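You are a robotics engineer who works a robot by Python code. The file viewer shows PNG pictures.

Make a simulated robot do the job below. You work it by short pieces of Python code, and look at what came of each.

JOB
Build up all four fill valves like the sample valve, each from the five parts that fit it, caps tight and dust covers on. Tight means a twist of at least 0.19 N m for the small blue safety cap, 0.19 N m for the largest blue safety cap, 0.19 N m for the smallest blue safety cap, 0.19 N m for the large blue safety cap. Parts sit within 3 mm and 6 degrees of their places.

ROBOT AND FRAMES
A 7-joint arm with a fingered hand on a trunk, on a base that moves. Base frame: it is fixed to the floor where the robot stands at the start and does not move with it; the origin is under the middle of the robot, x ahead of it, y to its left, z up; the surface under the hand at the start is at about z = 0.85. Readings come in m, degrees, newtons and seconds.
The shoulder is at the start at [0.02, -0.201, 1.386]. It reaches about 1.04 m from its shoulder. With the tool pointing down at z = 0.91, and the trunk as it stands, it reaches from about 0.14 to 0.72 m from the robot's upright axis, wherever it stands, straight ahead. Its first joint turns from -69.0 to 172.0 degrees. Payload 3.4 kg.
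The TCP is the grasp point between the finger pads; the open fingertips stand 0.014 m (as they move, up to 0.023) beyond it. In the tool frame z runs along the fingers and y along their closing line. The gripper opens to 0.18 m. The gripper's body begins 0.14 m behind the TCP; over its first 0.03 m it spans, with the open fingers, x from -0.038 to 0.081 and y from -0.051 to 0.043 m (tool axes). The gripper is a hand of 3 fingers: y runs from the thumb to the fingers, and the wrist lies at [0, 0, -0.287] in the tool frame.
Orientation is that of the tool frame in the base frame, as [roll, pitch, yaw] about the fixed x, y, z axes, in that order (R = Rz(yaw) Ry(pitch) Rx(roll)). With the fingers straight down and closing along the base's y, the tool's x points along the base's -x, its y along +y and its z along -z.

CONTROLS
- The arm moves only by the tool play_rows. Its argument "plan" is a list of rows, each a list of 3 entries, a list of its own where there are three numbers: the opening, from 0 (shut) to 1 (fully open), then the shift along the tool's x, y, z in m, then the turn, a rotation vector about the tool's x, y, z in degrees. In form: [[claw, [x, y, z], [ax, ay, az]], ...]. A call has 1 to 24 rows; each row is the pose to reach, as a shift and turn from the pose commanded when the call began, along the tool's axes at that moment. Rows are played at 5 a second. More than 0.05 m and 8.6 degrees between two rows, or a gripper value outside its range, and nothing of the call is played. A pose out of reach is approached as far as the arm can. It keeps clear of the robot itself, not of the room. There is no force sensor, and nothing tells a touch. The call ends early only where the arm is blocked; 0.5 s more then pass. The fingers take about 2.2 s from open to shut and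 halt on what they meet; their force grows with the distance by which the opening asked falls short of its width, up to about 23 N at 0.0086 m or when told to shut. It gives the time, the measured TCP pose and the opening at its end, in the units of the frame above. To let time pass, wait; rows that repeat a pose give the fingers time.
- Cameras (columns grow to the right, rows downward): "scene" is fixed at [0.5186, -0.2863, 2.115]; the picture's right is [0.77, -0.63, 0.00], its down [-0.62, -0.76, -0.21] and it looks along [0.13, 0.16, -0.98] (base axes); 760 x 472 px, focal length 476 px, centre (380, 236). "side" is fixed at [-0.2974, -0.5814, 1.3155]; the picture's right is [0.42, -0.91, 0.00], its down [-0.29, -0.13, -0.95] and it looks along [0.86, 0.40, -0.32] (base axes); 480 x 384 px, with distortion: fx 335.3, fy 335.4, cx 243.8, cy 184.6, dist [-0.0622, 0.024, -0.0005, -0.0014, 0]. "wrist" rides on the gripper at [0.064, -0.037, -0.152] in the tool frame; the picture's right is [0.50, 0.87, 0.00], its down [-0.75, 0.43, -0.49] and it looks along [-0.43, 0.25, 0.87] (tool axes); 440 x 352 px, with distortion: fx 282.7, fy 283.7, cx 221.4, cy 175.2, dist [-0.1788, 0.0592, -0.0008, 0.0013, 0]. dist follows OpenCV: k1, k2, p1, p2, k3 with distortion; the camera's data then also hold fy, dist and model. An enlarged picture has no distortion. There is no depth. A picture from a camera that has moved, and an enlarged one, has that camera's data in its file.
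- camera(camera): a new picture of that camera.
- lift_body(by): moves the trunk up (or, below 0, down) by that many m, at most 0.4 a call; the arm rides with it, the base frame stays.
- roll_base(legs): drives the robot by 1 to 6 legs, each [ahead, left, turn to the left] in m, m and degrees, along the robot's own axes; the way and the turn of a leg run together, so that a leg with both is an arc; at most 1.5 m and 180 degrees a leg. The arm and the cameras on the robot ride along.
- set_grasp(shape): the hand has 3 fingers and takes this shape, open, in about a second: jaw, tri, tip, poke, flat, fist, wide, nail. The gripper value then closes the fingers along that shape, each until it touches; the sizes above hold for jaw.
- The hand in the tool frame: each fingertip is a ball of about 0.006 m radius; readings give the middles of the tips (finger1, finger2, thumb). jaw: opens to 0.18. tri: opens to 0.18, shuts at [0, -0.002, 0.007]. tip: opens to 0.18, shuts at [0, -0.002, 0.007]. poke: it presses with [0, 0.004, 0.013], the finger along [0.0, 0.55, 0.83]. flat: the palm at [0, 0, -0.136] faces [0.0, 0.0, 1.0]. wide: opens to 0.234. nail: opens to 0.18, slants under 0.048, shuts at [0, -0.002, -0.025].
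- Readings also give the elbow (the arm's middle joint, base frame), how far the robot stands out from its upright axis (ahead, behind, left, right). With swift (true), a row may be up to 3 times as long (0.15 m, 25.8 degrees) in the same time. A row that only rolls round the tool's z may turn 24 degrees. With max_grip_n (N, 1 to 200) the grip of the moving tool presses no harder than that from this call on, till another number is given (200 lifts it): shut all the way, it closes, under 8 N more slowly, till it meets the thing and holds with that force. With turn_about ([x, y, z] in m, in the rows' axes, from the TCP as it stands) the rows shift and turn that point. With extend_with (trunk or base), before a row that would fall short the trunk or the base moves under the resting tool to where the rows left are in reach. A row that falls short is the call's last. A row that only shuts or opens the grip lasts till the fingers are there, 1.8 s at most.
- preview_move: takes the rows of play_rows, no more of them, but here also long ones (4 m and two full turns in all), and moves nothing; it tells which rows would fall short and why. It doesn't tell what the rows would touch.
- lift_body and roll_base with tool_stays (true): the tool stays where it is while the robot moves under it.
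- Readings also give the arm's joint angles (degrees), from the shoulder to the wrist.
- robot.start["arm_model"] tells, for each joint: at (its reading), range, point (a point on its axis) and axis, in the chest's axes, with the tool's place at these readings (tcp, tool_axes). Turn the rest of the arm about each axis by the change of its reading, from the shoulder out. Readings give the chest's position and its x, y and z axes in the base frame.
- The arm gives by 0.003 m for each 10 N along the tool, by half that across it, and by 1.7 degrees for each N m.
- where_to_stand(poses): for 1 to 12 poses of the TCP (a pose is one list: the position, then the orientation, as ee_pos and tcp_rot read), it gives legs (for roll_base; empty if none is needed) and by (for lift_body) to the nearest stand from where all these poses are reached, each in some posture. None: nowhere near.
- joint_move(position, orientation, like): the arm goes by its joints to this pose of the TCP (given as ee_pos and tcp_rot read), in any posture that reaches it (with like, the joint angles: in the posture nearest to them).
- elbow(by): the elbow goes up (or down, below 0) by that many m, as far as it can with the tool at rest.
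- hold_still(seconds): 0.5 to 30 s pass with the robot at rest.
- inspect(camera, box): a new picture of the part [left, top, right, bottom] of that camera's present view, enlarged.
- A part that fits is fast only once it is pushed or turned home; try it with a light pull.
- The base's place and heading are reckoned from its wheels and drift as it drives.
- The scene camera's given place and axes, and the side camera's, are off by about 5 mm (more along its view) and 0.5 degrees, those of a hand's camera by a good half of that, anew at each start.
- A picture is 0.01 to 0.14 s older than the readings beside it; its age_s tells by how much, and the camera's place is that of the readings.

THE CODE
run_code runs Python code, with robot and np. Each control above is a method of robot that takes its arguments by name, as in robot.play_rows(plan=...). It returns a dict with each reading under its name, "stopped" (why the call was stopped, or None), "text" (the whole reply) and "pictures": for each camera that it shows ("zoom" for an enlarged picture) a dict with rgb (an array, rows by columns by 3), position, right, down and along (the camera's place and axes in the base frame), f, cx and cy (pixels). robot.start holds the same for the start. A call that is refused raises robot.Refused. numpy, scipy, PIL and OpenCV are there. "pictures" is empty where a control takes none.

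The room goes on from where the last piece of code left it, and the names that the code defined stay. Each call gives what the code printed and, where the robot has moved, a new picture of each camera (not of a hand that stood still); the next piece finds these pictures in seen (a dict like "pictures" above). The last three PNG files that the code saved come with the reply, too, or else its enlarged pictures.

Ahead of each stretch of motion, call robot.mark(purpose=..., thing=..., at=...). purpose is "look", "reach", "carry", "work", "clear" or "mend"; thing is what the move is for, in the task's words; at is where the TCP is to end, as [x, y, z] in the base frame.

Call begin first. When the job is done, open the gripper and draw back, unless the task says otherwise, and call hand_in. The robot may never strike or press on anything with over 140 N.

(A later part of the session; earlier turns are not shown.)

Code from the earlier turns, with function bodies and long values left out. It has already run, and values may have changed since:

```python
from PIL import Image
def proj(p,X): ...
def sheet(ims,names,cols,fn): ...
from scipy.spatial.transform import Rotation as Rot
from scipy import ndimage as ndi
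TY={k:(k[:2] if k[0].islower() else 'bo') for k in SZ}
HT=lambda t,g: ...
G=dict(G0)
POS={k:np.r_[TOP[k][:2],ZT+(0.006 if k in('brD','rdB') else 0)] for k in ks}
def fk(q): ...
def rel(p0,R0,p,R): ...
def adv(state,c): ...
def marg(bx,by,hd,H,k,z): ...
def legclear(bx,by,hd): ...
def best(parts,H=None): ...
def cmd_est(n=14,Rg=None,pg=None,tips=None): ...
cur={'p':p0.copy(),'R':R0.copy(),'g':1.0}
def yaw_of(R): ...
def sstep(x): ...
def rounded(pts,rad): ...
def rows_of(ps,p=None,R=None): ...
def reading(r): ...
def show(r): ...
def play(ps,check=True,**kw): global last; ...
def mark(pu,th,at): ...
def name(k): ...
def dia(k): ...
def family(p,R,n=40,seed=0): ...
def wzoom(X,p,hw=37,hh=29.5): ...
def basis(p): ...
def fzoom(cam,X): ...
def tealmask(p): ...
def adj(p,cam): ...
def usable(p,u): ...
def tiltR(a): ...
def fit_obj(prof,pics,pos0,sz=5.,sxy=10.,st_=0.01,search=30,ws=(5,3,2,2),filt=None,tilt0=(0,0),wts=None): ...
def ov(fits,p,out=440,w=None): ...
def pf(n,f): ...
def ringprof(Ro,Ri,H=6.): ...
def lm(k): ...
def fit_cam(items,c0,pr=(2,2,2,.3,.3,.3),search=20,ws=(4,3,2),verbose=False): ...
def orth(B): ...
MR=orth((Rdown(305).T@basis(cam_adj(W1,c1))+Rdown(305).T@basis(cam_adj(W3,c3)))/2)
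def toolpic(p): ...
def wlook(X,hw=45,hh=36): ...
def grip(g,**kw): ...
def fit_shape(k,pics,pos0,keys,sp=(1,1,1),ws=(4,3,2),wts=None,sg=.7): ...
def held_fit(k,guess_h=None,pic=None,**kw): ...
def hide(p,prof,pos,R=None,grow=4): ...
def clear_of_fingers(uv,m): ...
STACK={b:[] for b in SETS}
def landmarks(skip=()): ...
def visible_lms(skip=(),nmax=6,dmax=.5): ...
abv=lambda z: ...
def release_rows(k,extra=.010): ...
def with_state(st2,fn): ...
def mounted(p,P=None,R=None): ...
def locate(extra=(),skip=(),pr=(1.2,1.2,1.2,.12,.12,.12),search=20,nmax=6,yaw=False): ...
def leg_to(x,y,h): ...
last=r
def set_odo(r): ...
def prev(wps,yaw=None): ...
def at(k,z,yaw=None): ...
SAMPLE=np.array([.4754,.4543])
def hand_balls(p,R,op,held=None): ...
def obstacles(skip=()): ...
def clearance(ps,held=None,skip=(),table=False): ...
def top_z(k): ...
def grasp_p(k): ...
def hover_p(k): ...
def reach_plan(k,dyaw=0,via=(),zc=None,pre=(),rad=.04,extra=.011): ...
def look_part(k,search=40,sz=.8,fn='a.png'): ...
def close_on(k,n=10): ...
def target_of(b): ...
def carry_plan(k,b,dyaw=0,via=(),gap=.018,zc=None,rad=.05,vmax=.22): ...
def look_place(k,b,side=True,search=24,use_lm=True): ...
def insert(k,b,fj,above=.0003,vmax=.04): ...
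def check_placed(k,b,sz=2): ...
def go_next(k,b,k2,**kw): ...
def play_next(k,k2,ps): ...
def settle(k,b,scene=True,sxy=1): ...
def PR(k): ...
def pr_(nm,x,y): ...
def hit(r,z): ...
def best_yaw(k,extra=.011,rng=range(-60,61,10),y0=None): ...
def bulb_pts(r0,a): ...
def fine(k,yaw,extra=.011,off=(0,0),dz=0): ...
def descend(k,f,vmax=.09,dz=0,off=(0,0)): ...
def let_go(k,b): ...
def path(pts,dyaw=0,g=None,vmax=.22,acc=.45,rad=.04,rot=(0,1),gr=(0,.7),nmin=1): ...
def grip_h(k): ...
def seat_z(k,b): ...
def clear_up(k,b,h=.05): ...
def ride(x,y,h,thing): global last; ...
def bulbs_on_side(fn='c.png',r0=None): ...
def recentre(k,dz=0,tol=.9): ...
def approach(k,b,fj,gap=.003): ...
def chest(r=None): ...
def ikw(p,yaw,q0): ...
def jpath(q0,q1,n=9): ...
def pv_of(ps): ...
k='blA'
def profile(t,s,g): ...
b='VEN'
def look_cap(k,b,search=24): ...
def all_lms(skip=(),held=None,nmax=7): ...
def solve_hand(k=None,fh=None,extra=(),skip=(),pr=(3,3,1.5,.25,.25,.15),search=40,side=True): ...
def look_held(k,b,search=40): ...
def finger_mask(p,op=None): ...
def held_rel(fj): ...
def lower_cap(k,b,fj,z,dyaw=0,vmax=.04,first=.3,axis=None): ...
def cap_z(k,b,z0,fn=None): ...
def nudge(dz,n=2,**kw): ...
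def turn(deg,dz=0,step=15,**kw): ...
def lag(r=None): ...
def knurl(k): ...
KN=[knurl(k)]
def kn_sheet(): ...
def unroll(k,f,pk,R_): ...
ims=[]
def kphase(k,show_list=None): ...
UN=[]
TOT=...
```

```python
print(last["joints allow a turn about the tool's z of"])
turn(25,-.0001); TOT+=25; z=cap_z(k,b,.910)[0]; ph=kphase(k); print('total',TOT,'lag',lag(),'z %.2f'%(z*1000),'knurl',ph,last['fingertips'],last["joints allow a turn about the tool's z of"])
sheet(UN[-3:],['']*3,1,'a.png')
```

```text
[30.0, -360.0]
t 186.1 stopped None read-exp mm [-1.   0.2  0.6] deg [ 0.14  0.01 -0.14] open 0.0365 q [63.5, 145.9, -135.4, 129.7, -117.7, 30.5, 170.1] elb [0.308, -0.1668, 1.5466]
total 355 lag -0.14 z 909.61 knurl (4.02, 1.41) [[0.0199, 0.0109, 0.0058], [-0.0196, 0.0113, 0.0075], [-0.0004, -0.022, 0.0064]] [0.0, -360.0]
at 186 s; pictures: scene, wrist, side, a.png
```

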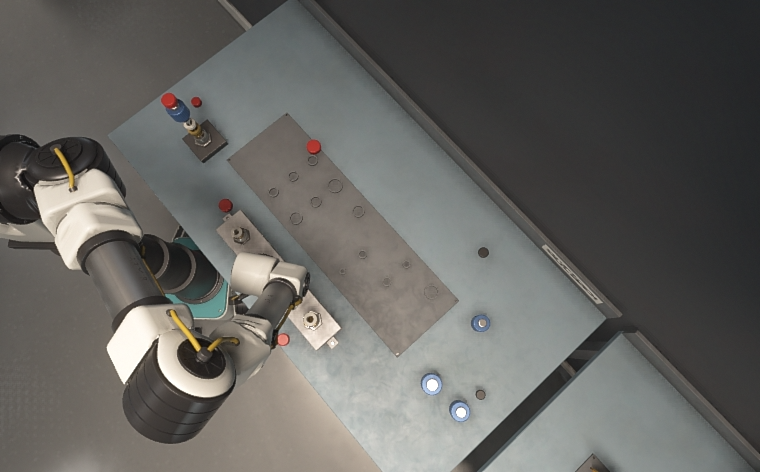

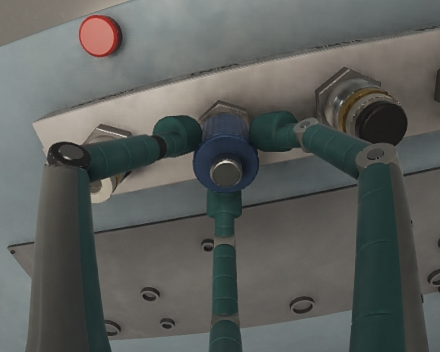

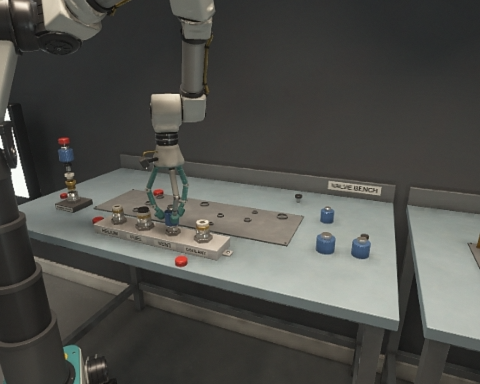

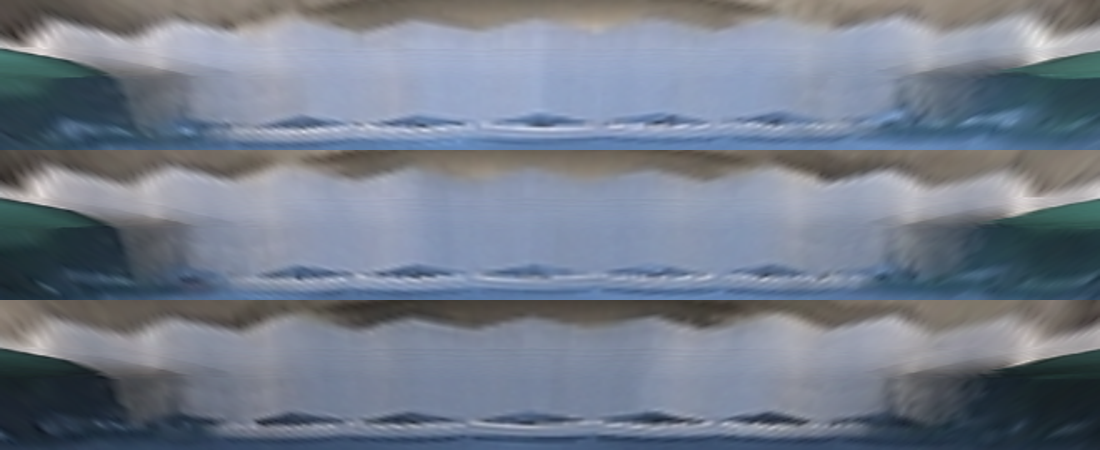

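```python
POS[k]=np.r_[POS[b][:2],.9096]
def wind_back(k,deg=280):
    g=(dia(k)+.012)/.18; mark('work',name(k),cur['p'])
    ps=[(cur['p'].copy(),cur['R'].copy(),g)]
    n=int(np.ceil(deg/22))+1; w=np.ones(n); w[0]=w[-1]=.5
    for t in np.cumsum(w)/w.sum(): ps.append((cur['p'].copy(),cur['R']@Rot.from_euler('z',-deg*t,degrees=True).as_matrix(),g))
    play(ps); cur['dR']=np.eye(3)
    pk=wlook(POS[k]+[0,0,.03],66,53); f=fit_obj(PR(k),[pk],POS[k],sz=1.5,sxy=3,st_=.3,search=40)
    cur['p']=cur['p']-(f['pos']-POS[k]); t=cur['R'].T@(POS[k]-cur['p']); print('cap bottom in tool',(t*1000).round(2),'rms %.2f'%f['rms'])
    ov([f],pk,600).save('c.png'); return t
t=wind_back(k); print(cap_z(k,b,.9096),last["joints allow a turn about the tool's z of"])
```

```text
Traceback (most recent call last):
  File "code86", line 11, in <module>
    t=wind_back(k); print(cap_z(k,b,.9096),last["joints allow a turn about the tool's z of"])
  File "code86", line 7, in wind_back
    play(ps); cur['dR']=np.eye(3)
    ~~~~^^^^
  File "code17", line 51, in play
    if 'every row is in reach' not in pv: raise RuntimeError(pv['text'])
                                          ^^^^^^^^^^^^^^^^^^^^^^^^^^^^^^
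RuntimeError: would fall short: row 10, 11, 12, 13, 14, 15 (row 10: joint 2, 7 at its end (1 is at the shoulder); short by 0.002 m and 170.0 degrees; another posture of the arm reaches the last pose; with extend_with the robot looks for a place from which the rows are in reach)
fingertips at the last pose, as now bent (base frame): [[0.433, -0.019, 0.933], [0.414, -0.053, 0.932], [0.394, -0.02, 0.933]]
at 186 s; pictures: scene, wrist, side
```

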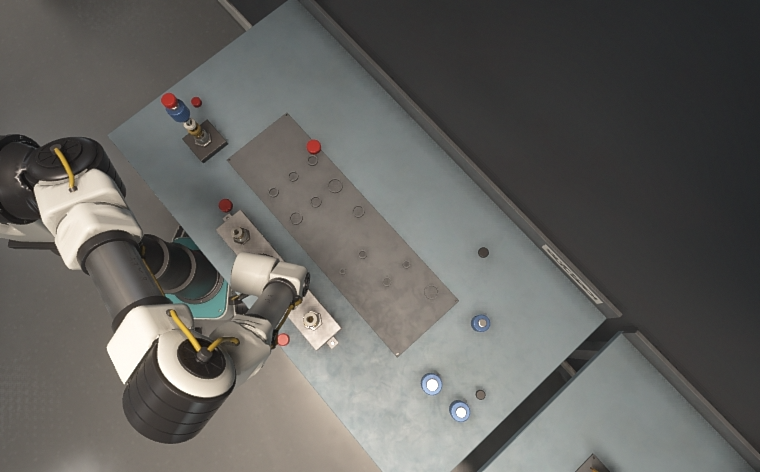

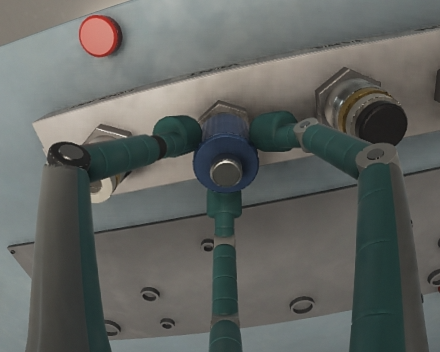

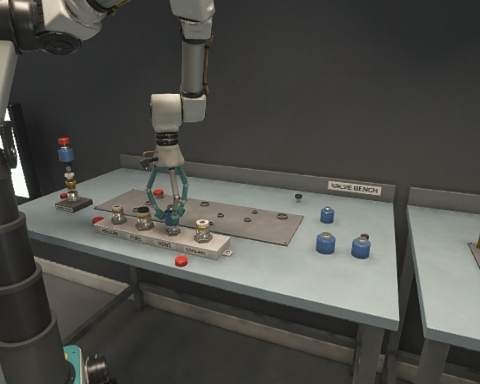

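```python
def rows_of(ps,p=None,R=None):
    p=cur['p'] if p is None else p; R=cur['R'] if R is None else R
    out=[]; prev_=np.zeros(3)
    for q,Rq,g in ps:
        a,v=rel(p,R,q,Rq); v=np.array(v); n=np.linalg.norm(v)
        if n>1e-6:
            alt=v*(1-360/n)
            if np.linalg.norm(alt-prev_)<np.linalg.norm(v-prev_): v=alt
        prev_=v; out.append([float(np.clip(g,0,1)),a,[float(x) for x in v]])
    return out
t=wind_back(k); print(cap_z(k,b,.9096),last["joints allow a turn about the tool's z of"])
```

```text
t 190.6 stopped None read-exp mm [ 0.8 -1.   0.6] deg [ 0.24  0.21 -0.24] open 0.0501 q [41.9, 127.4, -126.9, 134.0, -147.8, 19.6, -62.2] elb [0.4562, -0.1209, 1.5741]
cap bottom in tool [ 0.14 -0.46 29.34] rms 0.65
(np.float64(0.9097354574251848), array([-0.05840151,  0.18815944]), np.float64(0.4900388923731811)) [280.0, -130.0]
at 191 s; pictures: scene, wrist, side, c.png
```

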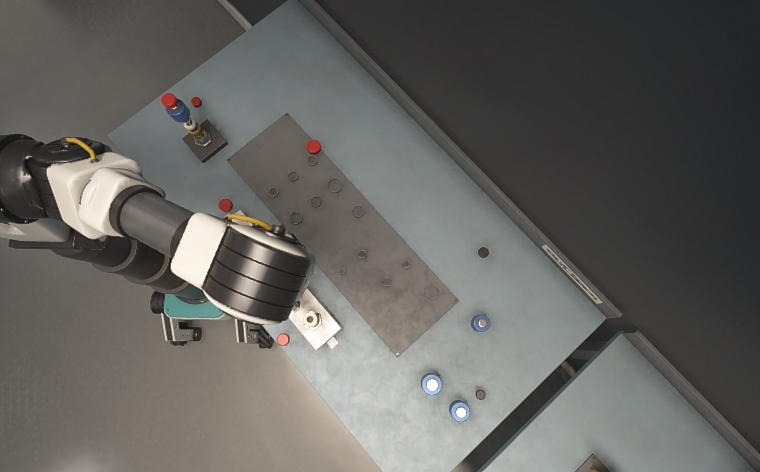

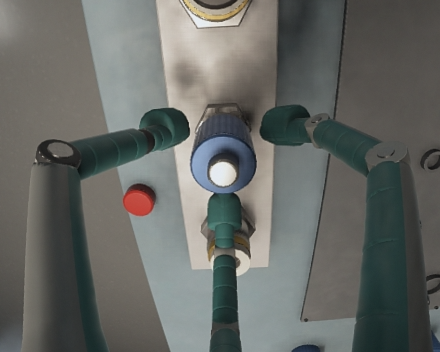

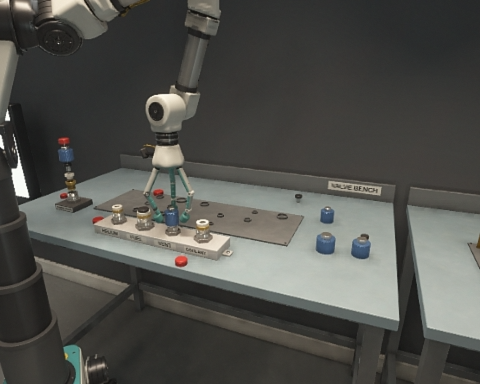

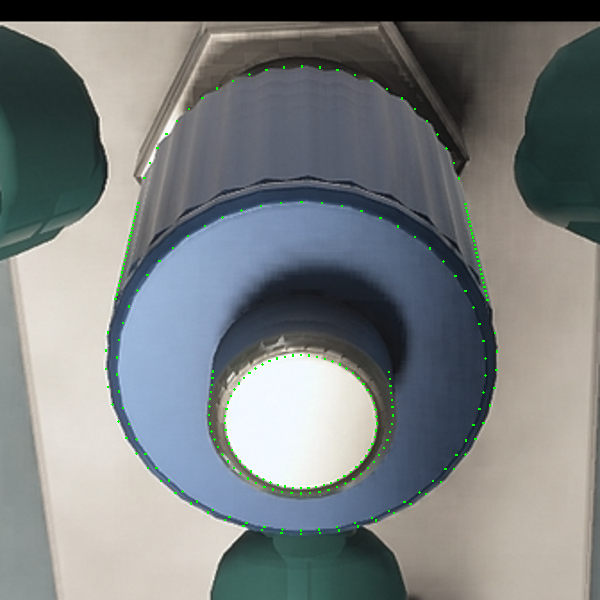

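```python
CAPC=t*[1,1,0]; mark('work',name(k),cur['p']); grip(0,max_grip_n=12)
UN=[]; ph0=kphase(k); l0=lag(); print(ph0,l0)
def wrap12(x): return (x+6)%12-6
for i in range(8):
    turn(30,-.00017); TOT+=30; z=cap_z(k,b,.909)[0]; ph=kphase(k); print('total',TOT,'lag',lag(),'z %.2f'%(z*1000),'knurl',ph,last['fingertips'])
    if lag()>.1 or abs(wrap12(ph[0]-ph0[0]))>2.5: break
sheet(UN,['']*len(UN),1,'a.png')
```

```text
t 192.1 stopped None read-exp mm [ 0.4 -1.5 -0.6] deg [ 0.24  0.21 -0.24] open 0.0365 q [42.0, 127.3, -127.0, 134.0, -147.9, 19.7, -62.1] elb [0.4562, -0.1209, 1.5741]
(-4.6, 1.13) -0.24
t 193.3 stopped None read-exp mm [ 0.5 -1.6 -0.5] deg [0.22 0.01 0.06] open 0.036 q [48.3, 131.8, -130.8, 132.1, -136.3, 20.3, -48.6] elb [0.4199, -0.1362, 1.5692]
total 385 lag 0.06 z 909.53 knurl (-5.08, 1.32) [[0.0201, 0.0107, 0.0066], [-0.0186, 0.0125, 0.0073], [0.0001, -0.0239, 0.0069]]
t 194.5 stopped None read-exp mm [-1.2 -0.8 -0.4] deg [ 0.3   0.   -0.14] open 0.0371 q [53.4, 136.1, -133.2, 130.9, -128.1, 22.4, -30.8] elb [0.386, -0.1483, 1.5652]
total 415 lag -0.14 z 909.35 knurl (-3.25, 1.57) [[0.0201, 0.0107, 0.0066], [-0.0199, 0.0113, 0.0069], [0.0001, -0.0239, 0.0069]]
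t 195.7 stopped None read-exp mm [-1.5 -0.9 -0.4] deg [ 0.1   0.17 -0.04] open 0.0369 q [53.5, 135.6, -133.3, 130.8, -128.3, 22.5, -0.4] elb [0.3865, -0.1466, 1.5636]
total 445 lag -0.04 z 909.24 knurl (-4.9, 1.47) [[0.0201, 0.0107, 0.0066], [-0.0196, 0.0127, 0.0071], [0.0001, -0.0239, 0.0069]]
t 197.0 stopped None read-exp mm [-1.  -0.  -1.2] deg [ 0.48  0.16 -0.24] open 0.0363 q [54.4, 136.2, -134.1, 130.4, -127.5, 22.3, 28.2] elb [0.383, -0.1518, 1.5629]
total 475 lag -0.24 z 909.01 knurl (-2.94, 1.42) [[0.0201, 0.0107, 0.0066], [-0.0204, 0.0118, 0.0069], [0.0001, -0.0239, 0.0069]]
t 198.2 stopped None read-exp mm [-0.9 -1.  -0.9] deg [ 0.4  -0.1  -0.14] open 0.0361 q [53.9, 135.9, -133.6, 130.8, -128.4, 22.5, 59.4] elb [0.3851, -0.1506, 1.5644]
total 505 lag -0.14 z 908.89 knurl (-3.09, 1.28) [[0.0201, 0.0107, 0.0066], [-0.02, 0.0119, 0.0063], [0.0006, -0.0225, 0.006]]
t 199.4 stopped None read-exp mm [-0.9 -0.9 -0.8] deg [ 0.27  0.07 -0.34] open 0.0358 q [54.7, 136.6, -133.9, 130.5, -126.5, 23.0, 87.0] elb [0.3797, -0.1514, 1.5615]
total 535 lag -0.34 z 908.75 knurl (-2.87, 1.31) [[0.0201, 0.0107, 0.0066], [-0.0187, 0.0126, 0.0071], [0.0, -0.0233, 0.0075]]
t 200.7 stopped None read-exp mm [-0.9 -0.9 -0.9] deg [ 0.11  0.41 -0.14] open 0.0359 q [54.7, 136.2, -133.8, 130.4, -126.4, 23.2, 117.2] elb [0.3791, -0.1507, 1.5619]
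total 565 lag -0.14 z 908.55 knurl (-2.51, 1.45) [[0.0201, 0.0107, 0.0066], [-0.0187, 0.0126, 0.0071], [0.0, -0.0233, 0.0075]]
t 201.9 stopped None read-exp mm [-2.  -1.3  0.2] deg [ 0.2   0.1  -0.14] open 0.0358 q [56.2, 137.6, -134.4, 130.3, -125.5, 24.0, 144.7] elb [0.3712, -0.1567, 1.5593]
total 595 lag -0.14 z 908.38 knurl (-2.71, 1.39) [[0.0201, 0.0107, 0.0066], [-0.0187, 0.0126, 0.0071], [0.0, -0.0233, 0.0075]]
at 202 s; pictures: scene, wrist, side, a.png
```

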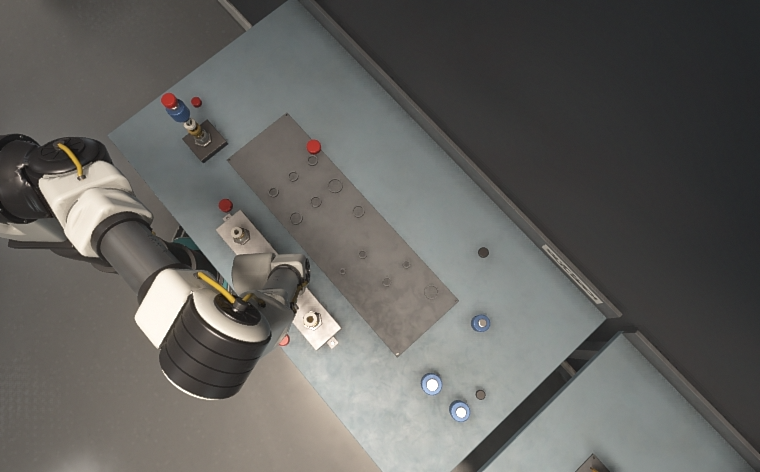

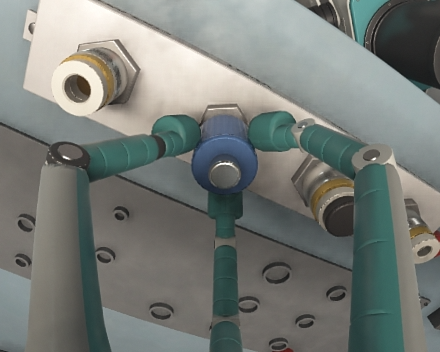

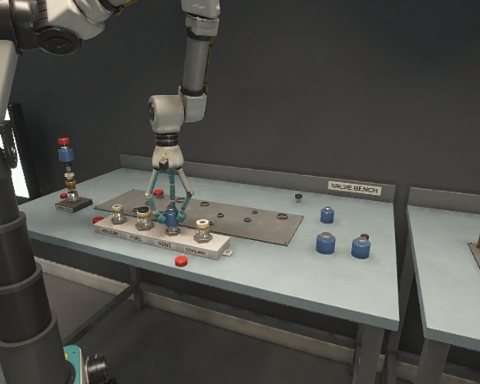

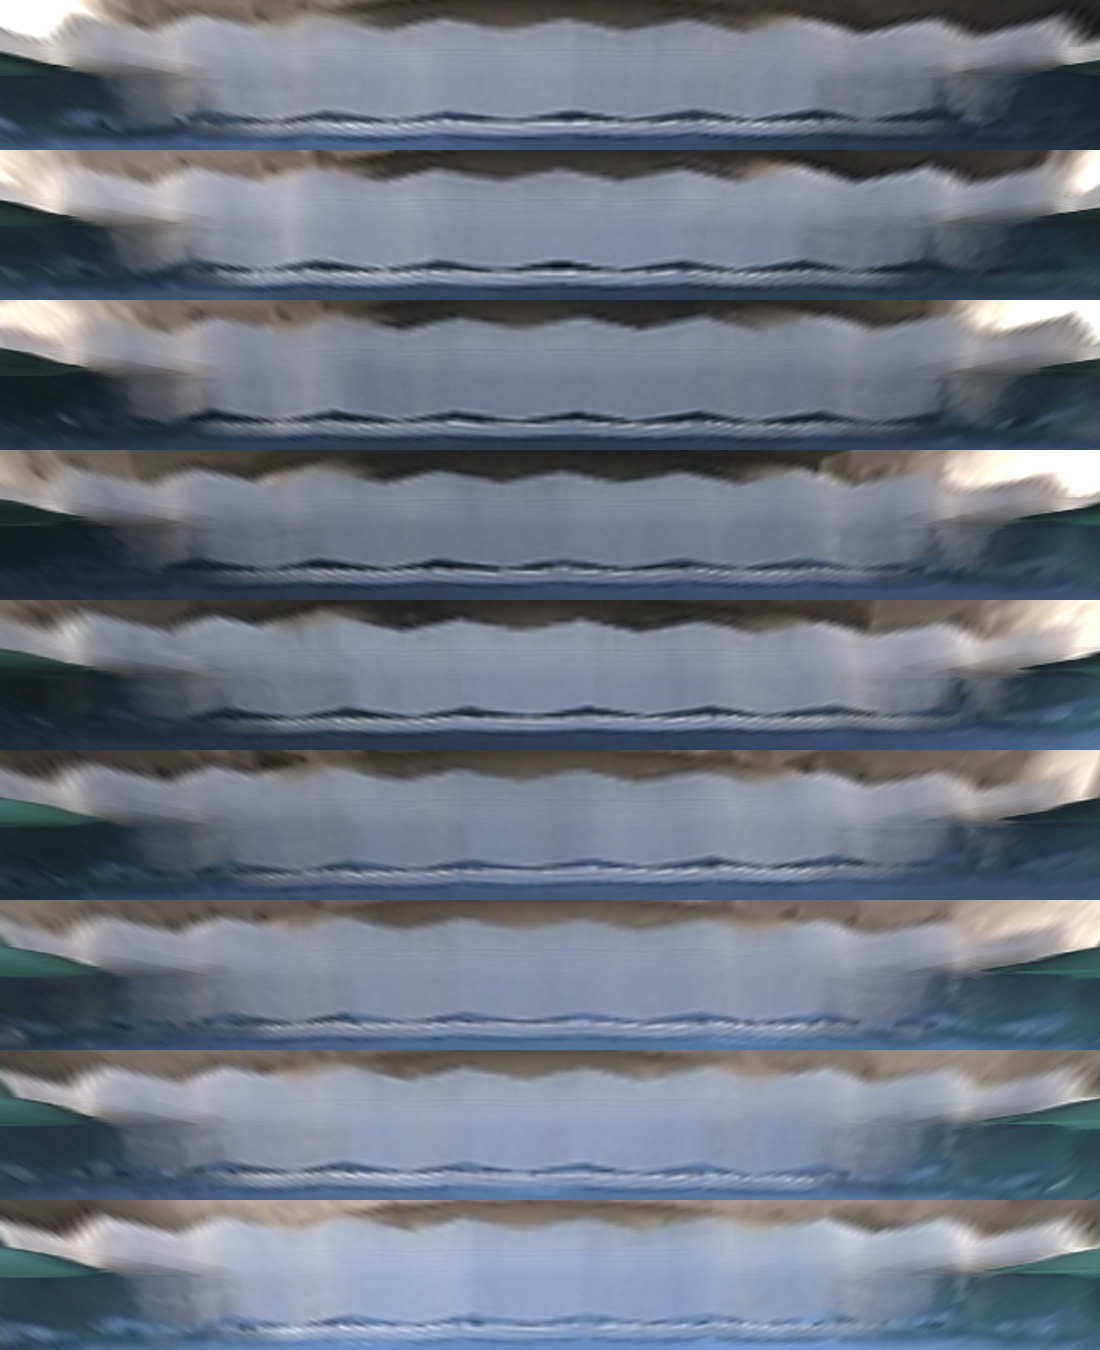

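```python
print(last["joints allow a turn about the tool's z of"])
turn(30,-.00017); TOT+=30; z=cap_z(k,b,.908)[0]; ph=kphase(k); print('total',TOT,'lag',lag(),'z %.2f'%(z*1000),'knurl',ph)
if lag()<.1 and abs(wrap12(ph[0]+2.7))<2.5:
    POS[k][2]=z; t=wind_back(k,300); CAPC=t*[1,1,0]; print(last["joints allow a turn about the tool's z of"])
    if np.hypot(*t[:2])<.002:
        grip(0,max_grip_n=12); UN=[]; ph0=kphase(k); print(ph0,lag())
        for i in range(5):
            turn(54,-.0003); TOT+=54; z=cap_z(k,b,.9075)[0]; ph=kphase(k); print('total',TOT,'lag',lag(),'z %.2f'%(z*1000),'knurl',ph,last['fingertips'])
            if lag()>.12 or abs(wrap12(ph[0]-ph0[0]))>2.8: break
sheet(UN,['']*len(UN),1,'a.png')
```

```text
[40.0, -360.0]
t 203.0 stopped None read-exp mm [-2.1 -1.6  0.3] deg [-0.02  0.36 -0.14] open 0.0358 q [62.4, 144.2, -135.4, 129.7, -118.7, 29.6, 162.4] elb [0.3213, -0.1656, 1.5445]
total 625 lag -0.14 z 908.23 knurl (-2.51, 1.43)
t 207.7 stopped None read-exp mm [-0.1 -0.   0.1] deg [ 0.1   0.2  -0.14] open 0.0509 q [43.1, 127.1, -127.7, 133.8, -148.2, 20.3, -92.2] elb [0.4592, -0.1257, 1.5702]
cap bottom in tool [ 0.02 -0.38 28.97] rms 0.65
[310.0, -100.0]
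t 209.4 stopped None read-exp mm [-0.9 -0.3 -1.2] deg [ 0.1   0.2  -0.14] open 0.035 q [43.1, 127.0, -127.8, 133.8, -148.2, 20.2, -92.2] elb [0.4592, -0.1257, 1.5702]
(-0.85, 1.51) -0.14
t 211.1 stopped None read-exp mm [-0.5  0.2 -1.3] deg [ 0.22  0.04 -0.14] open 0.0345 q [54.5, 135.7, -134.0, 130.5, -128.4, 22.7, -66.7] elb [0.3853, -0.1498, 1.562]
total 679 lag -0.14 z 907.91 knurl (-0.34, 1.44) [[0.0201, 0.0117, 0.0075], [-0.0206, 0.0119, 0.007], [-0.0005, -0.0225, 0.0065]]
t 212.8 stopped None read-exp mm [ 0.2 -0.  -1.4] deg [ 0.1  -0.03 -0.14] open 0.0346 q [54.7, 136.1, -134.1, 130.6, -128.5, 22.9, -12.8] elb [0.3827, -0.151, 1.5582]
total 733 lag -0.14 z 907.59 knurl (-0.27, 1.53) [[0.0203, 0.0113, 0.0079], [-0.0196, 0.0112, 0.0078], [-0.0005, -0.0225, 0.0065]]
t 214.5 stopped None read-exp mm [ 0.6 -0.2 -1.5] deg [ 0.32 -0.   -0.04] open 0.0346 q [54.9, 136.2, -134.2, 130.5, -128.1, 22.9, 40.5] elb [0.3806, -0.1487, 1.5616]
total 787 lag -0.04 z 907.30 knurl (-0.34, 1.54) [[0.0203, 0.0113, 0.0079], [-0.0196, 0.0112, 0.0078], [-0.0005, -0.0225, 0.0065]]
t 216.0 stopped None read-exp mm [-0.3 -0.7 -0.6] deg [-0.05  0.28 -0.04] open 0.0349 q [55.3, 136.1, -134.1, 130.7, -128.4, 23.9, 95.0] elb [0.3832, -0.1528, 1.5603]
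total 841 lag -0.04 z 907.01 knurl (-1.19, 1.46) [[0.0203, 0.0113, 0.0079], [-0.0196, 0.0129, 0.0062], [-0.0005, -0.0225, 0.0065]]
t 217.6 stopped None read-exp mm [-0.5 -1.1 -0.6] deg [ 0.2   0.   -0.04] open 0.0349 q [56.8, 137.6, -134.8, 130.2, -125.9, 24.2, 144.9] elb [0.3706, -0.156, 1.5539]
total 895 lag -0.04 z 906.73 knurl (-0.28, 1.38) [[0.0203, 0.0113, 0.0079], [-0.0198, 0.0114, 0.006], [-0.0005, -0.0225, 0.0065]]
at 218 s; pictures: scene, wrist, side, c.png, a.png
```

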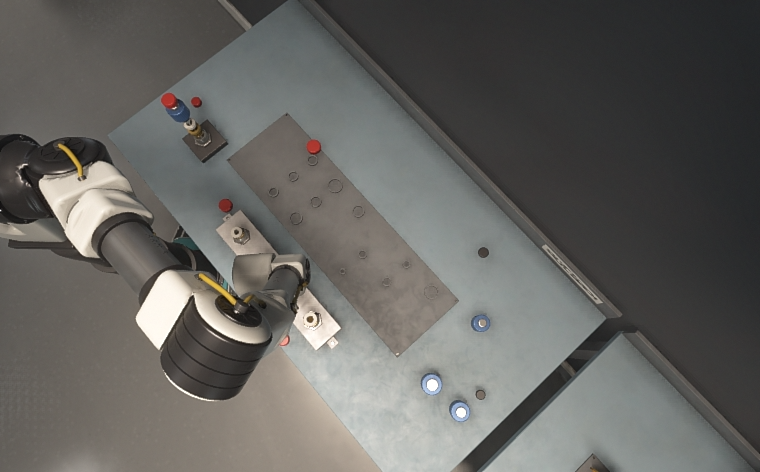

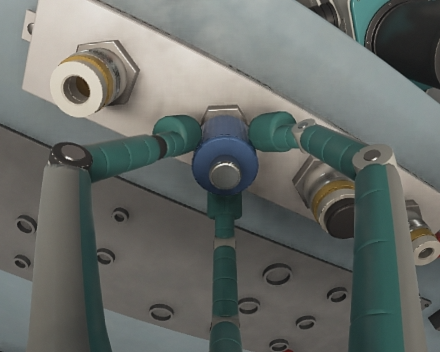

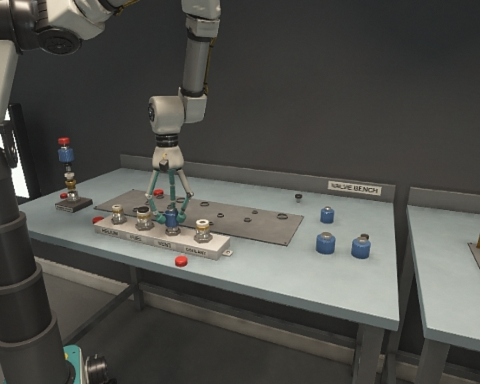

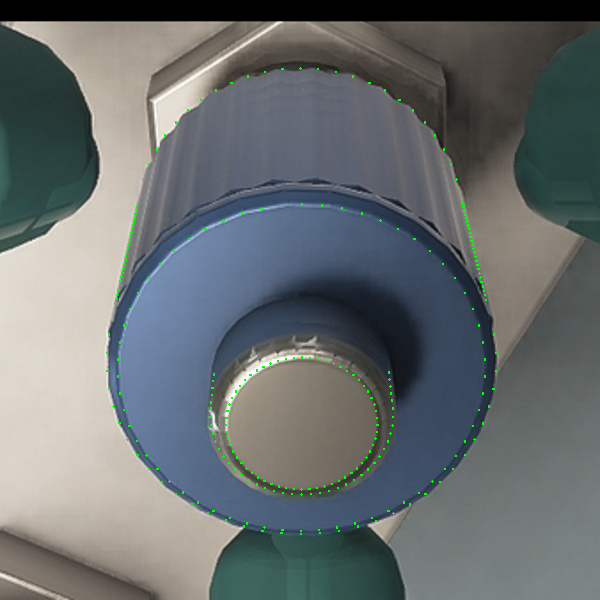

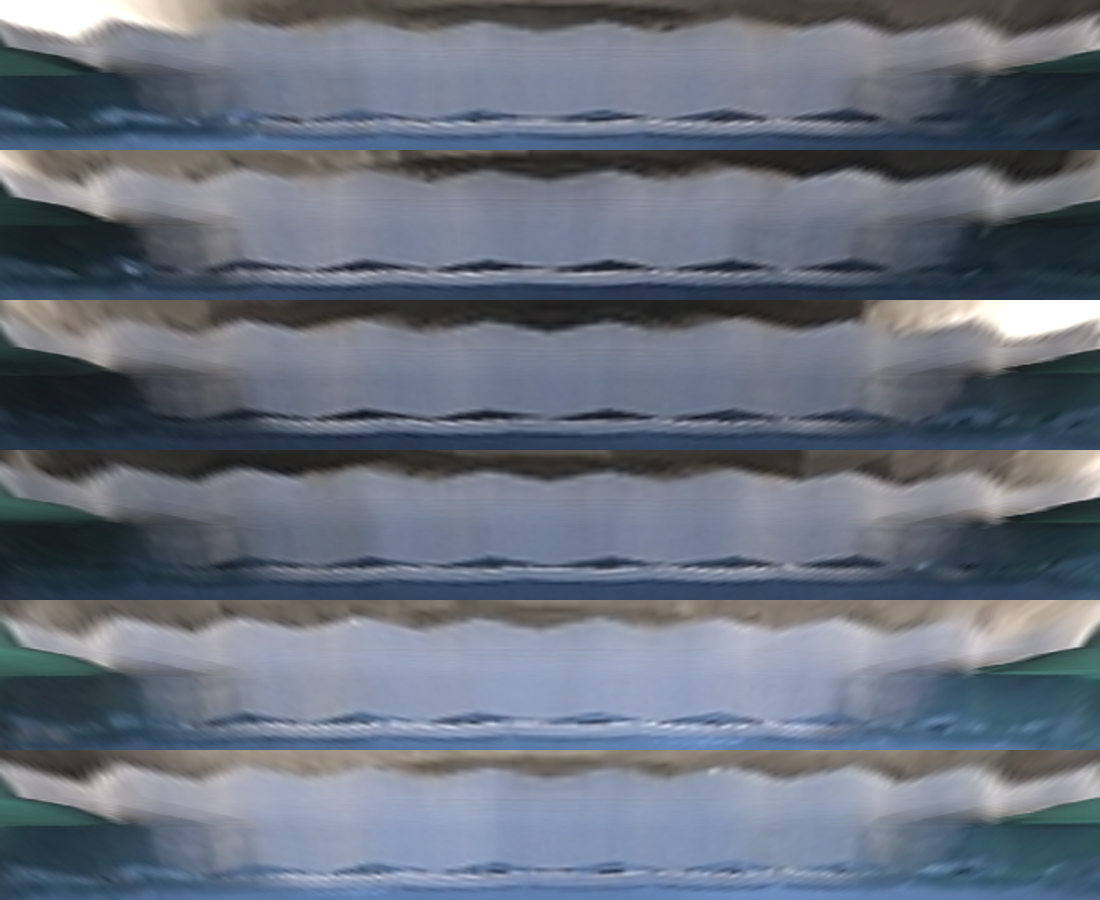

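```python
turn(30,-.00017); TOT+=30; z=cap_z(k,b,.9066)[0]; ph=kphase(k); print('total',TOT,'lag',lag(),'z %.2f'%(z*1000),'knurl',ph)
if lag()<.15 and abs(wrap12(ph[0]+.3))<2.5:
    POS[k][2]=z; t=wind_back(k,300); CAPC=t*[1,1,0]; print(last["joints allow a turn about the tool's z of"])
    if np.hypot(*t[:2])<.002:
        grip(0,max_grip_n=12); UN=[]; ph0=kphase(k); print(ph0,lag())
        for i in range(5):
            turn(54,-.0003); TOT+=54; z=cap_z(k,b,.906)[0]; ph=kphase(k); print('total',TOT,'lag',lag(),'z %.2f'%(z*1000),'knurl',ph,last['fingertips'])
            if lag()>.15 or abs(wrap12(ph[0]-ph0[0]))>2.8: break
sheet(UN,['']*len(UN),1,'a.png')
```

```text
t 218.8 stopped None read-exp mm [-0.7 -0.8 -0.6] deg [ 0.27  0.07 -0.24] open 0.0346 q [63.3, 144.0, -136.2, 129.4, -119.7, 29.3, 163.1] elb [0.3208, -0.1642, 1.5411]
total 925 lag -0.24 z 906.44 knurl (-0.77, 1.44)
t 223.5 stopped None read-exp mm [0.8 0.7 0.2] deg [0.1  0.   0.06] open 0.0505 q [43.2, 127.0, -127.8, 133.8, -148.2, 20.3, -92.2] elb [0.4561, -0.126, 1.5687]
cap bottom in tool [ 0.02 -0.34 28.81] rms 0.66
[310.0, -100.0]
t 225.2 stopped None read-exp mm [0.2 1.4 0.2] deg [0.2  0.   0.06] open 0.0346 q [43.2, 126.9, -127.8, 133.8, -148.3, 20.3, -92.2] elb [0.4568, -0.1267, 1.569]
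(0.14, 1.55) 0.06
t 226.8 stopped None read-exp mm [-0.3  1.3 -1.3] deg [ 0.28 -0.04  0.06] open 0.0349 q [54.8, 135.9, -134.1, 130.6, -128.8, 23.1, -66.6] elb [0.3837, -0.1544, 1.5577]
total 979 lag 0.06 z 906.23 knurl (0.52, 1.51) [[0.0181, 0.0112, 0.0074], [-0.0205, 0.0117, 0.0069], [0.0008, -0.0226, 0.0072]]
t 228.3 stopped None read-exp mm [-0.2  0.8 -1.3] deg [ 0.38 -0.12 -0.04] open 0.0353 q [55.3, 136.2, -134.4, 130.4, -128.0, 23.1, -13.8] elb [0.3816, -0.1535, 1.5608]
total 1033 lag -0.04 z 905.93 knurl (-0.08, 1.72) [[0.0205, 0.0117, 0.007], [-0.0205, 0.0117, 0.0069], [0.0008, -0.0226, 0.0072]]
t 229.9 stopped None read-exp mm [0.2 0.2 0.6] deg [ 0.35 -0.09  0.36] open 0.0347 q [55.6, 136.1, -134.6, 130.4, -128.8, 23.2, 40.8] elb [0.3816, -0.1535, 1.5608]
total 1087 lag 0.36 z 905.68 knurl (5.84, 1.6) [[0.0227, 0.0085, 0.0076], [-0.0193, 0.011, 0.0057], [0.0003, -0.022, 0.007]]
at 230 s; pictures: scene, wrist, side, c.png, a.png
```

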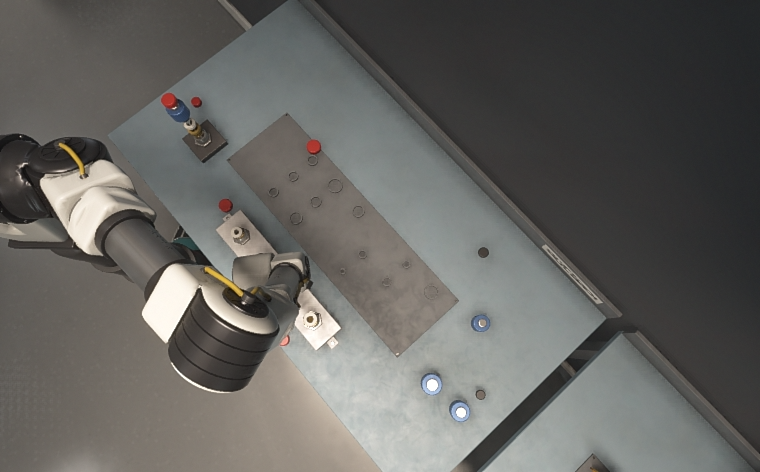

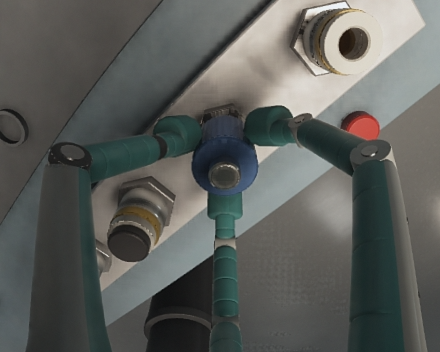

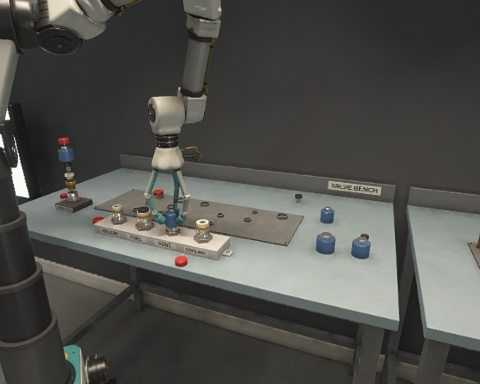

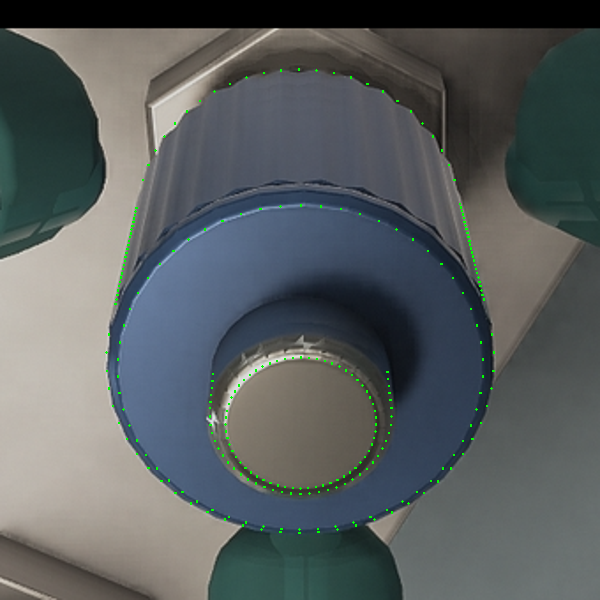

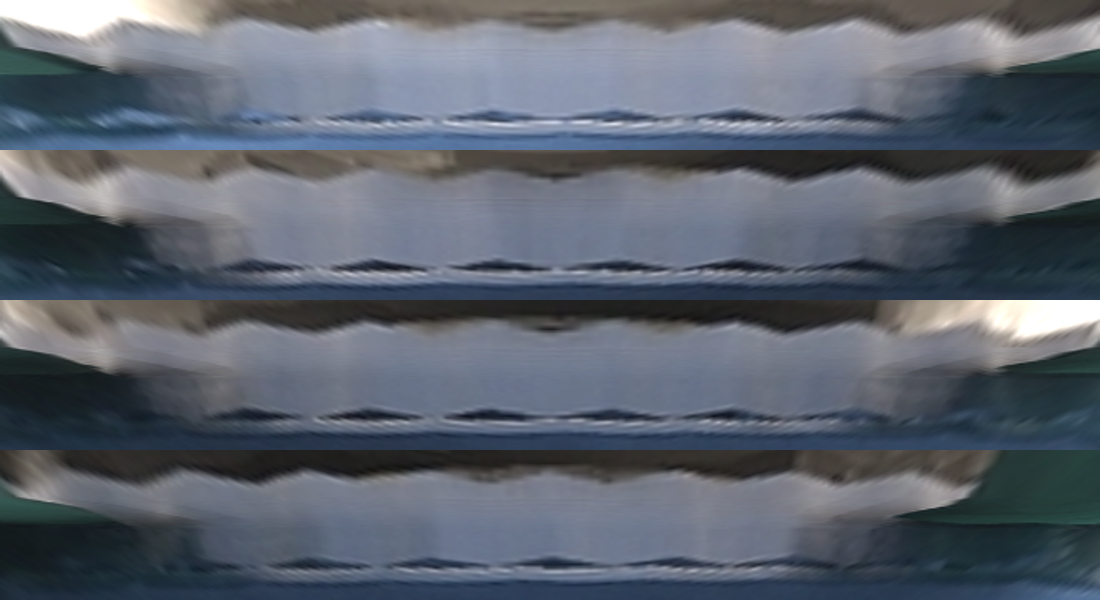

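```python
turn(10,0,step=6); TOT+=10; z=cap_z(k,b,.9057)[0]; ph=kphase(k); print('total',TOT,'lag',lag(),'z %.2f'%(z*1000),'knurl',ph,last['fingertips'])
sheet(UN[-3:],['']*3,1,'a.png')
```

```text
t 231.1 stopped None read-exp mm [0.2 0.5 0.6] deg [0.28 0.14 0.36] open 0.0339 q [54.8, 135.8, -134.1, 130.6, -128.8, 23.0, 51.1] elb [0.3861, -0.1506, 1.5604]
total 1097 lag 0.36 z 905.65 knurl (1.05, 1.36) [[0.0195, 0.0093, 0.0066], [-0.0194, 0.0122, 0.0062], [0.0003, -0.022, 0.007]]
at 231 s; pictures: scene, wrist, side, a.png
```

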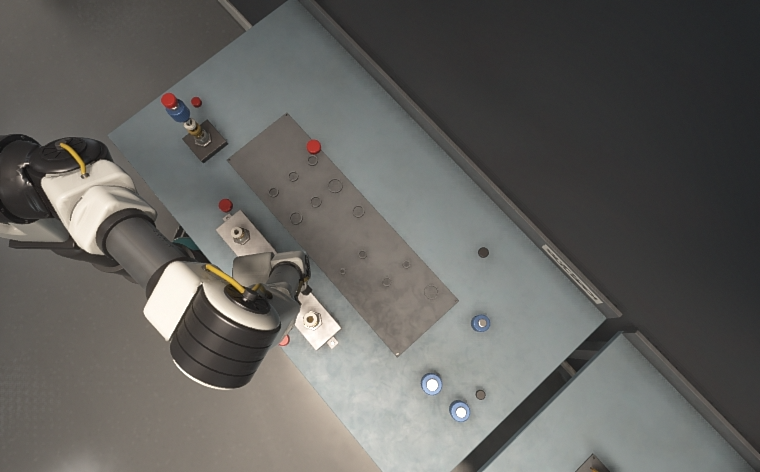

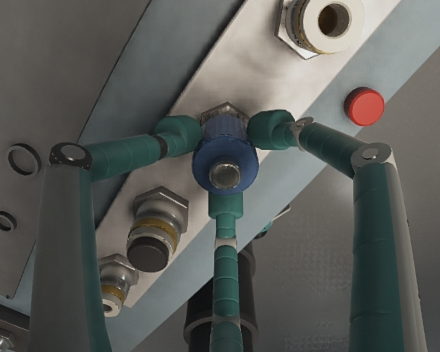

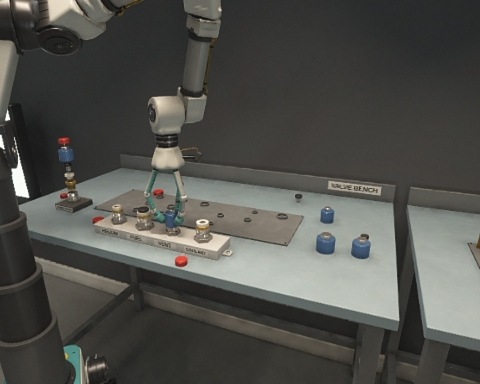

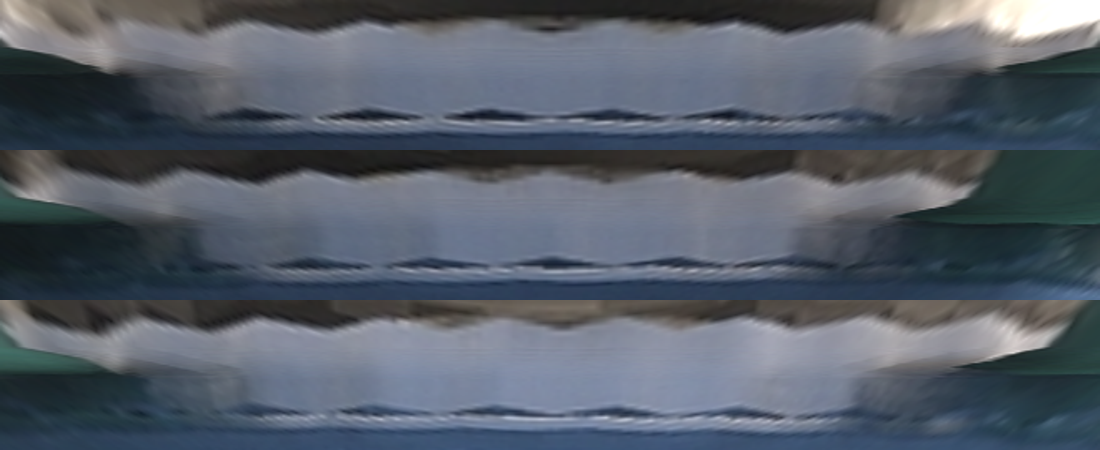

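```python
r=grip(0,max_grip_n=22); ph=kphase(k); print('lag',lag(),ph)
turn(12,0,step=6); TOT+=12; z=cap_z(k,b,.9057)[0]; ph=kphase(k); print('total',TOT,'lag',lag(),'z %.2f'%(z*1000),'knurl',ph,last['fingertips'])
sheet(UN[-3:],['']*3,1,'a.png')
```

```text
t 231.8 stopped None read-exp mm [0.6 0.4 0.2] deg [0.28 0.14 0.36] open 0.0347 q [54.9, 135.8, -134.1, 130.6, -128.8, 23.1, 51.2] elb [0.3861, -0.1506, 1.5604]
lag 0.36 (1.69, 1.38)
t 233.0 stopped None read-exp mm [ 0.3 -0.  -0.9] deg [0.21 0.19 0.76] open 0.0346 q [55.0, 135.8, -134.1, 130.6, -128.7, 23.3, 62.6] elb [0.3861, -0.1506, 1.5604]
total 1109 lag 0.76 z 905.66 knurl (5.8, 1.34) [[0.0206, 0.0088, 0.0068], [-0.0171, 0.014, 0.0063], [-0.0006, -0.0211, 0.0062]]
at 233 s; pictures: scene, wrist, side, a.png
```

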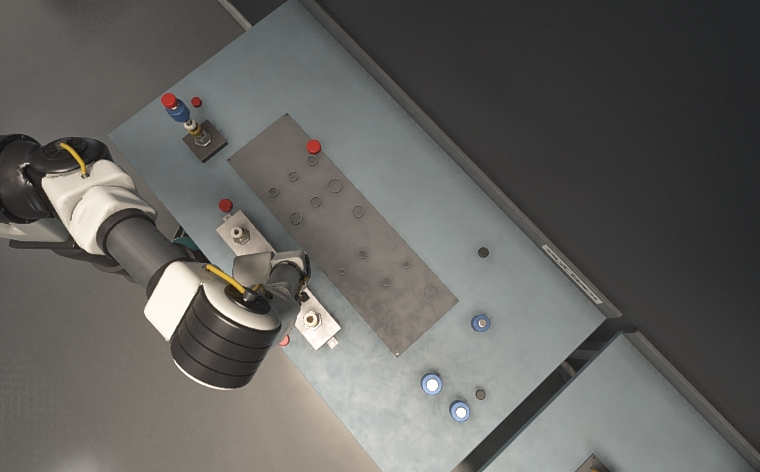

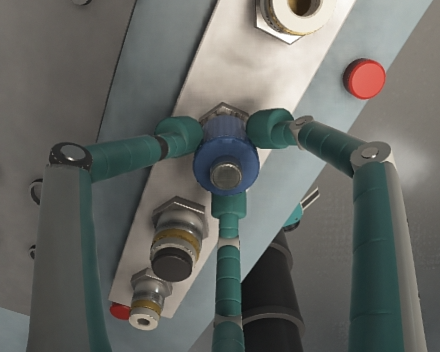

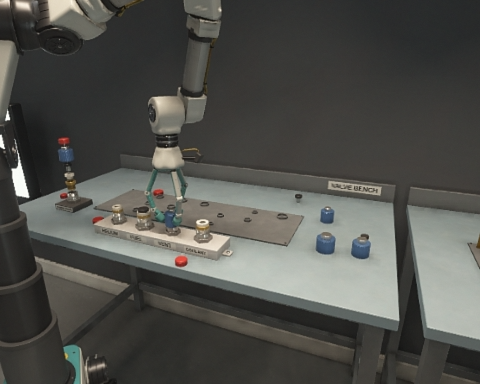

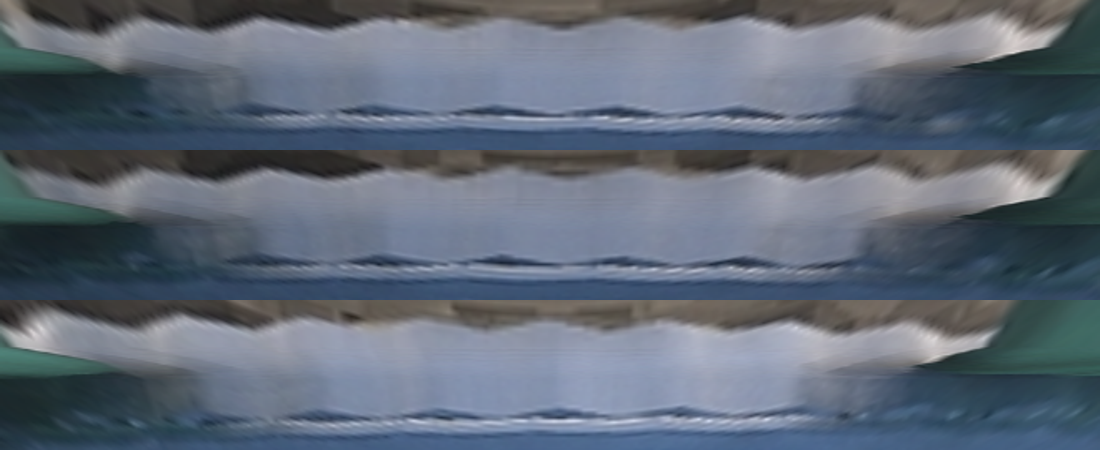

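```python
POS[k]=np.r_[POS[b][:2],.90566]; STACK[b].append(k); TIGHT={k:(TOT,.8)}
def arm_vs_sample(q):
    c,A=chest(); x,R,P,Ax=fk(np.array(q)); P=P@A.T+c; Ax=Ax@A.T
    w5=P[4]+Ax[4]*np.dot(P[5]-P[4],Ax[4])
    caps=[(P[1],P[3],.065),(P[3],P[4],.07),(P[4],w5,.045),(w5,P[5]+(P[5]-w5)*.3,.048)]
    out=[]
    for a_,b_,r in caps:
        X=a_+(b_-a_)*np.linspace(0,1,30)[:,None]
        out.append(round(float((np.hypot(np.maximum(np.hypot(*(X[:,:2]-SAMPLE).T)-.022,0),np.maximum(X[:,2]-1.10,0))-r).min()),3))
    return out
for q0 in ([60,30,-70,90,-112,85,50],[70,35,-90,90,-105,75,50],[50,25,-55,90,-125,95,50]):
    q,e,P=ikw(grasp_p('rdA'),310,q0); print(q.round(0),round(e,4),P[3].round(2),arm_vs_sample(q))
print(fine('rdA',310))
pre=release_rows(k,.012)[0]
for via in ([(.70,.10),(.68,.52)],[(.76,.05),(.70,.52)],[(.62,.15),(.64,.53)]):
    ps=reach_plan('rdA',pre=pre,dyaw=310-yaw_of(cur['R'])%360,via=via,zc=.99,rad=[.025,.09,.06,.03])
    print(via,len(ps),pv_of(ps+[(grasp_p('rdA'),ps[-1][1],ps[-1][2])]),with_state({'g':pre[0][2]},lambda:clearance(ps))[1])
```

```text
[  50.   40.  -75.   93. -121.   80.   62.] 0.0 [0.63 0.24 1.23] [0.208, 0.122, 0.091, 0.064]
[  63.   40.  -93.   92. -112.   71.   67.] 0.0 [0.65 0.27 1.28] [0.229, 0.147, 0.105, 0.063]
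[  38.   37.  -57.   94. -129.   89.   56.] 0.0 [0.6  0.23 1.18] [0.186, 0.097, 0.073, 0.066]
table 0.4 rdA 5.6 samplebase 24.1 sample 59.1
[(0.7, 0.1), (0.68, 0.52)] 26 every row is in reach VEN 6 rdA 19 FUE 24
[(0.76, 0.05), (0.7, 0.52)] 28 every row is in reach VEN 6 rdA 19 FUE 24
[(0.62, 0.15), (0.64, 0.53)] 23 every row is in reach VEN 6 rdA 19 FUE 24
at 233 s; pictures: scene, wrist, side
```

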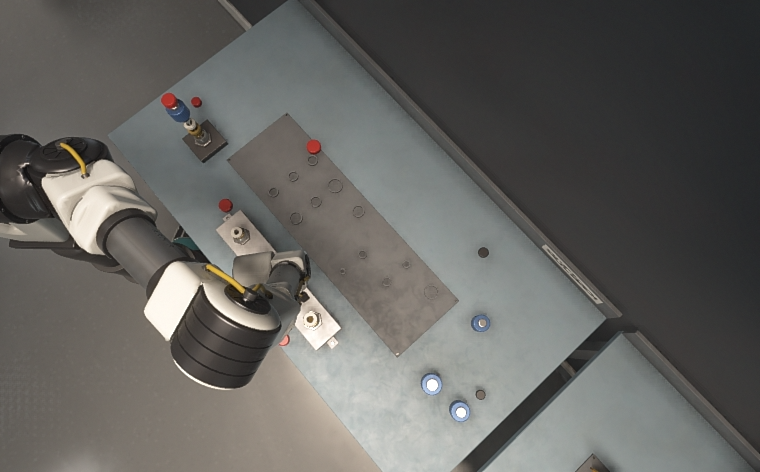

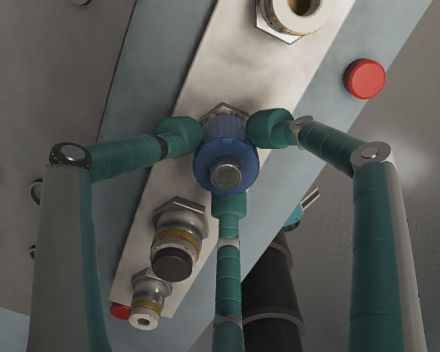

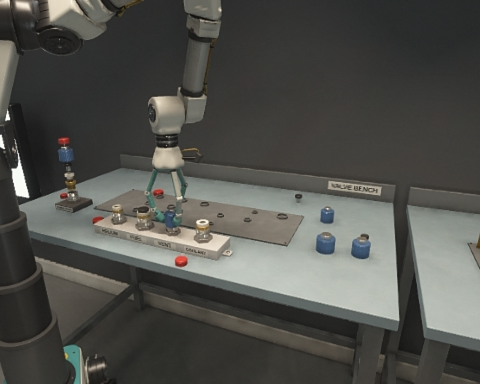

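```python
ps=reach_plan('rdA',pre=pre,dyaw=310-yaw_of(cur['R'])%360,via=[(.65,.13),(.65,.54)],zc=.99,rad=[.025,.09,.06,.03]); print(len(ps))
play_next(k,'rdA',ps); print(arm_vs_sample(last['joint angles']))
def settle_cap(k,b):
    T=POS[k]+[0,0,HT(TY[k],G)*.5]; pics=[adj(fzoom('side',T),'side'),adj(fzoom('scene',T),'scene')]
    f=fit_obj(PR(k),pics,POS[k],sz=2,sxy=1,st_=.7,search=5)
    print(k,'sits: top - body axis mm',((f['top'][:2]-POS[b][:2])*1000).round(2),'bottom z %.2f top z %.2f'%(f['pos'][2]*1000,f['top'][2]*1000),'tilt',f['tilt'].round(1),'rms %.2f'%f['rms'])
    sheet([ov([f],p,400) for p in pics],['',''],2,'c.png'); POS[k]=f['top']-[0,0,HT(TY[k],G)]
settle_cap(k,b); f=look_part('rdA')
```

```text
24
t 234.3 stopped None read-exp mm [-1.2 -0.5  0.5] deg [ 0.31  0.08 -0.24] open 0.0516 q [54.9, 136.0, -134.1, 130.5, -128.1, 23.1, 62.9] elb [0.3852, -0.1496, 1.5589]
t 240.2 stopped None read-exp mm [-1.   0.8  0.3] deg [-0.13  0.15 -0.49] open 0.0387 q [50.4, 40.6, -72.1, 96.4, -120.1, 84.1, 63.3] elb [0.6352, 0.2512, 1.2366]
[0.21, 0.128, 0.104, 0.084]
blA sits: top - body axis mm [-0.08 -0.14] bottom z 905.79 top z 954.44 tilt [0.2 0.1] rms 0.72
rdA seen - mapped mm [-1.58 -1.32  1.3 ] rms 0.36 n 99
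at 240 s; pictures: scene, wrist, side, c.png, a.png
```

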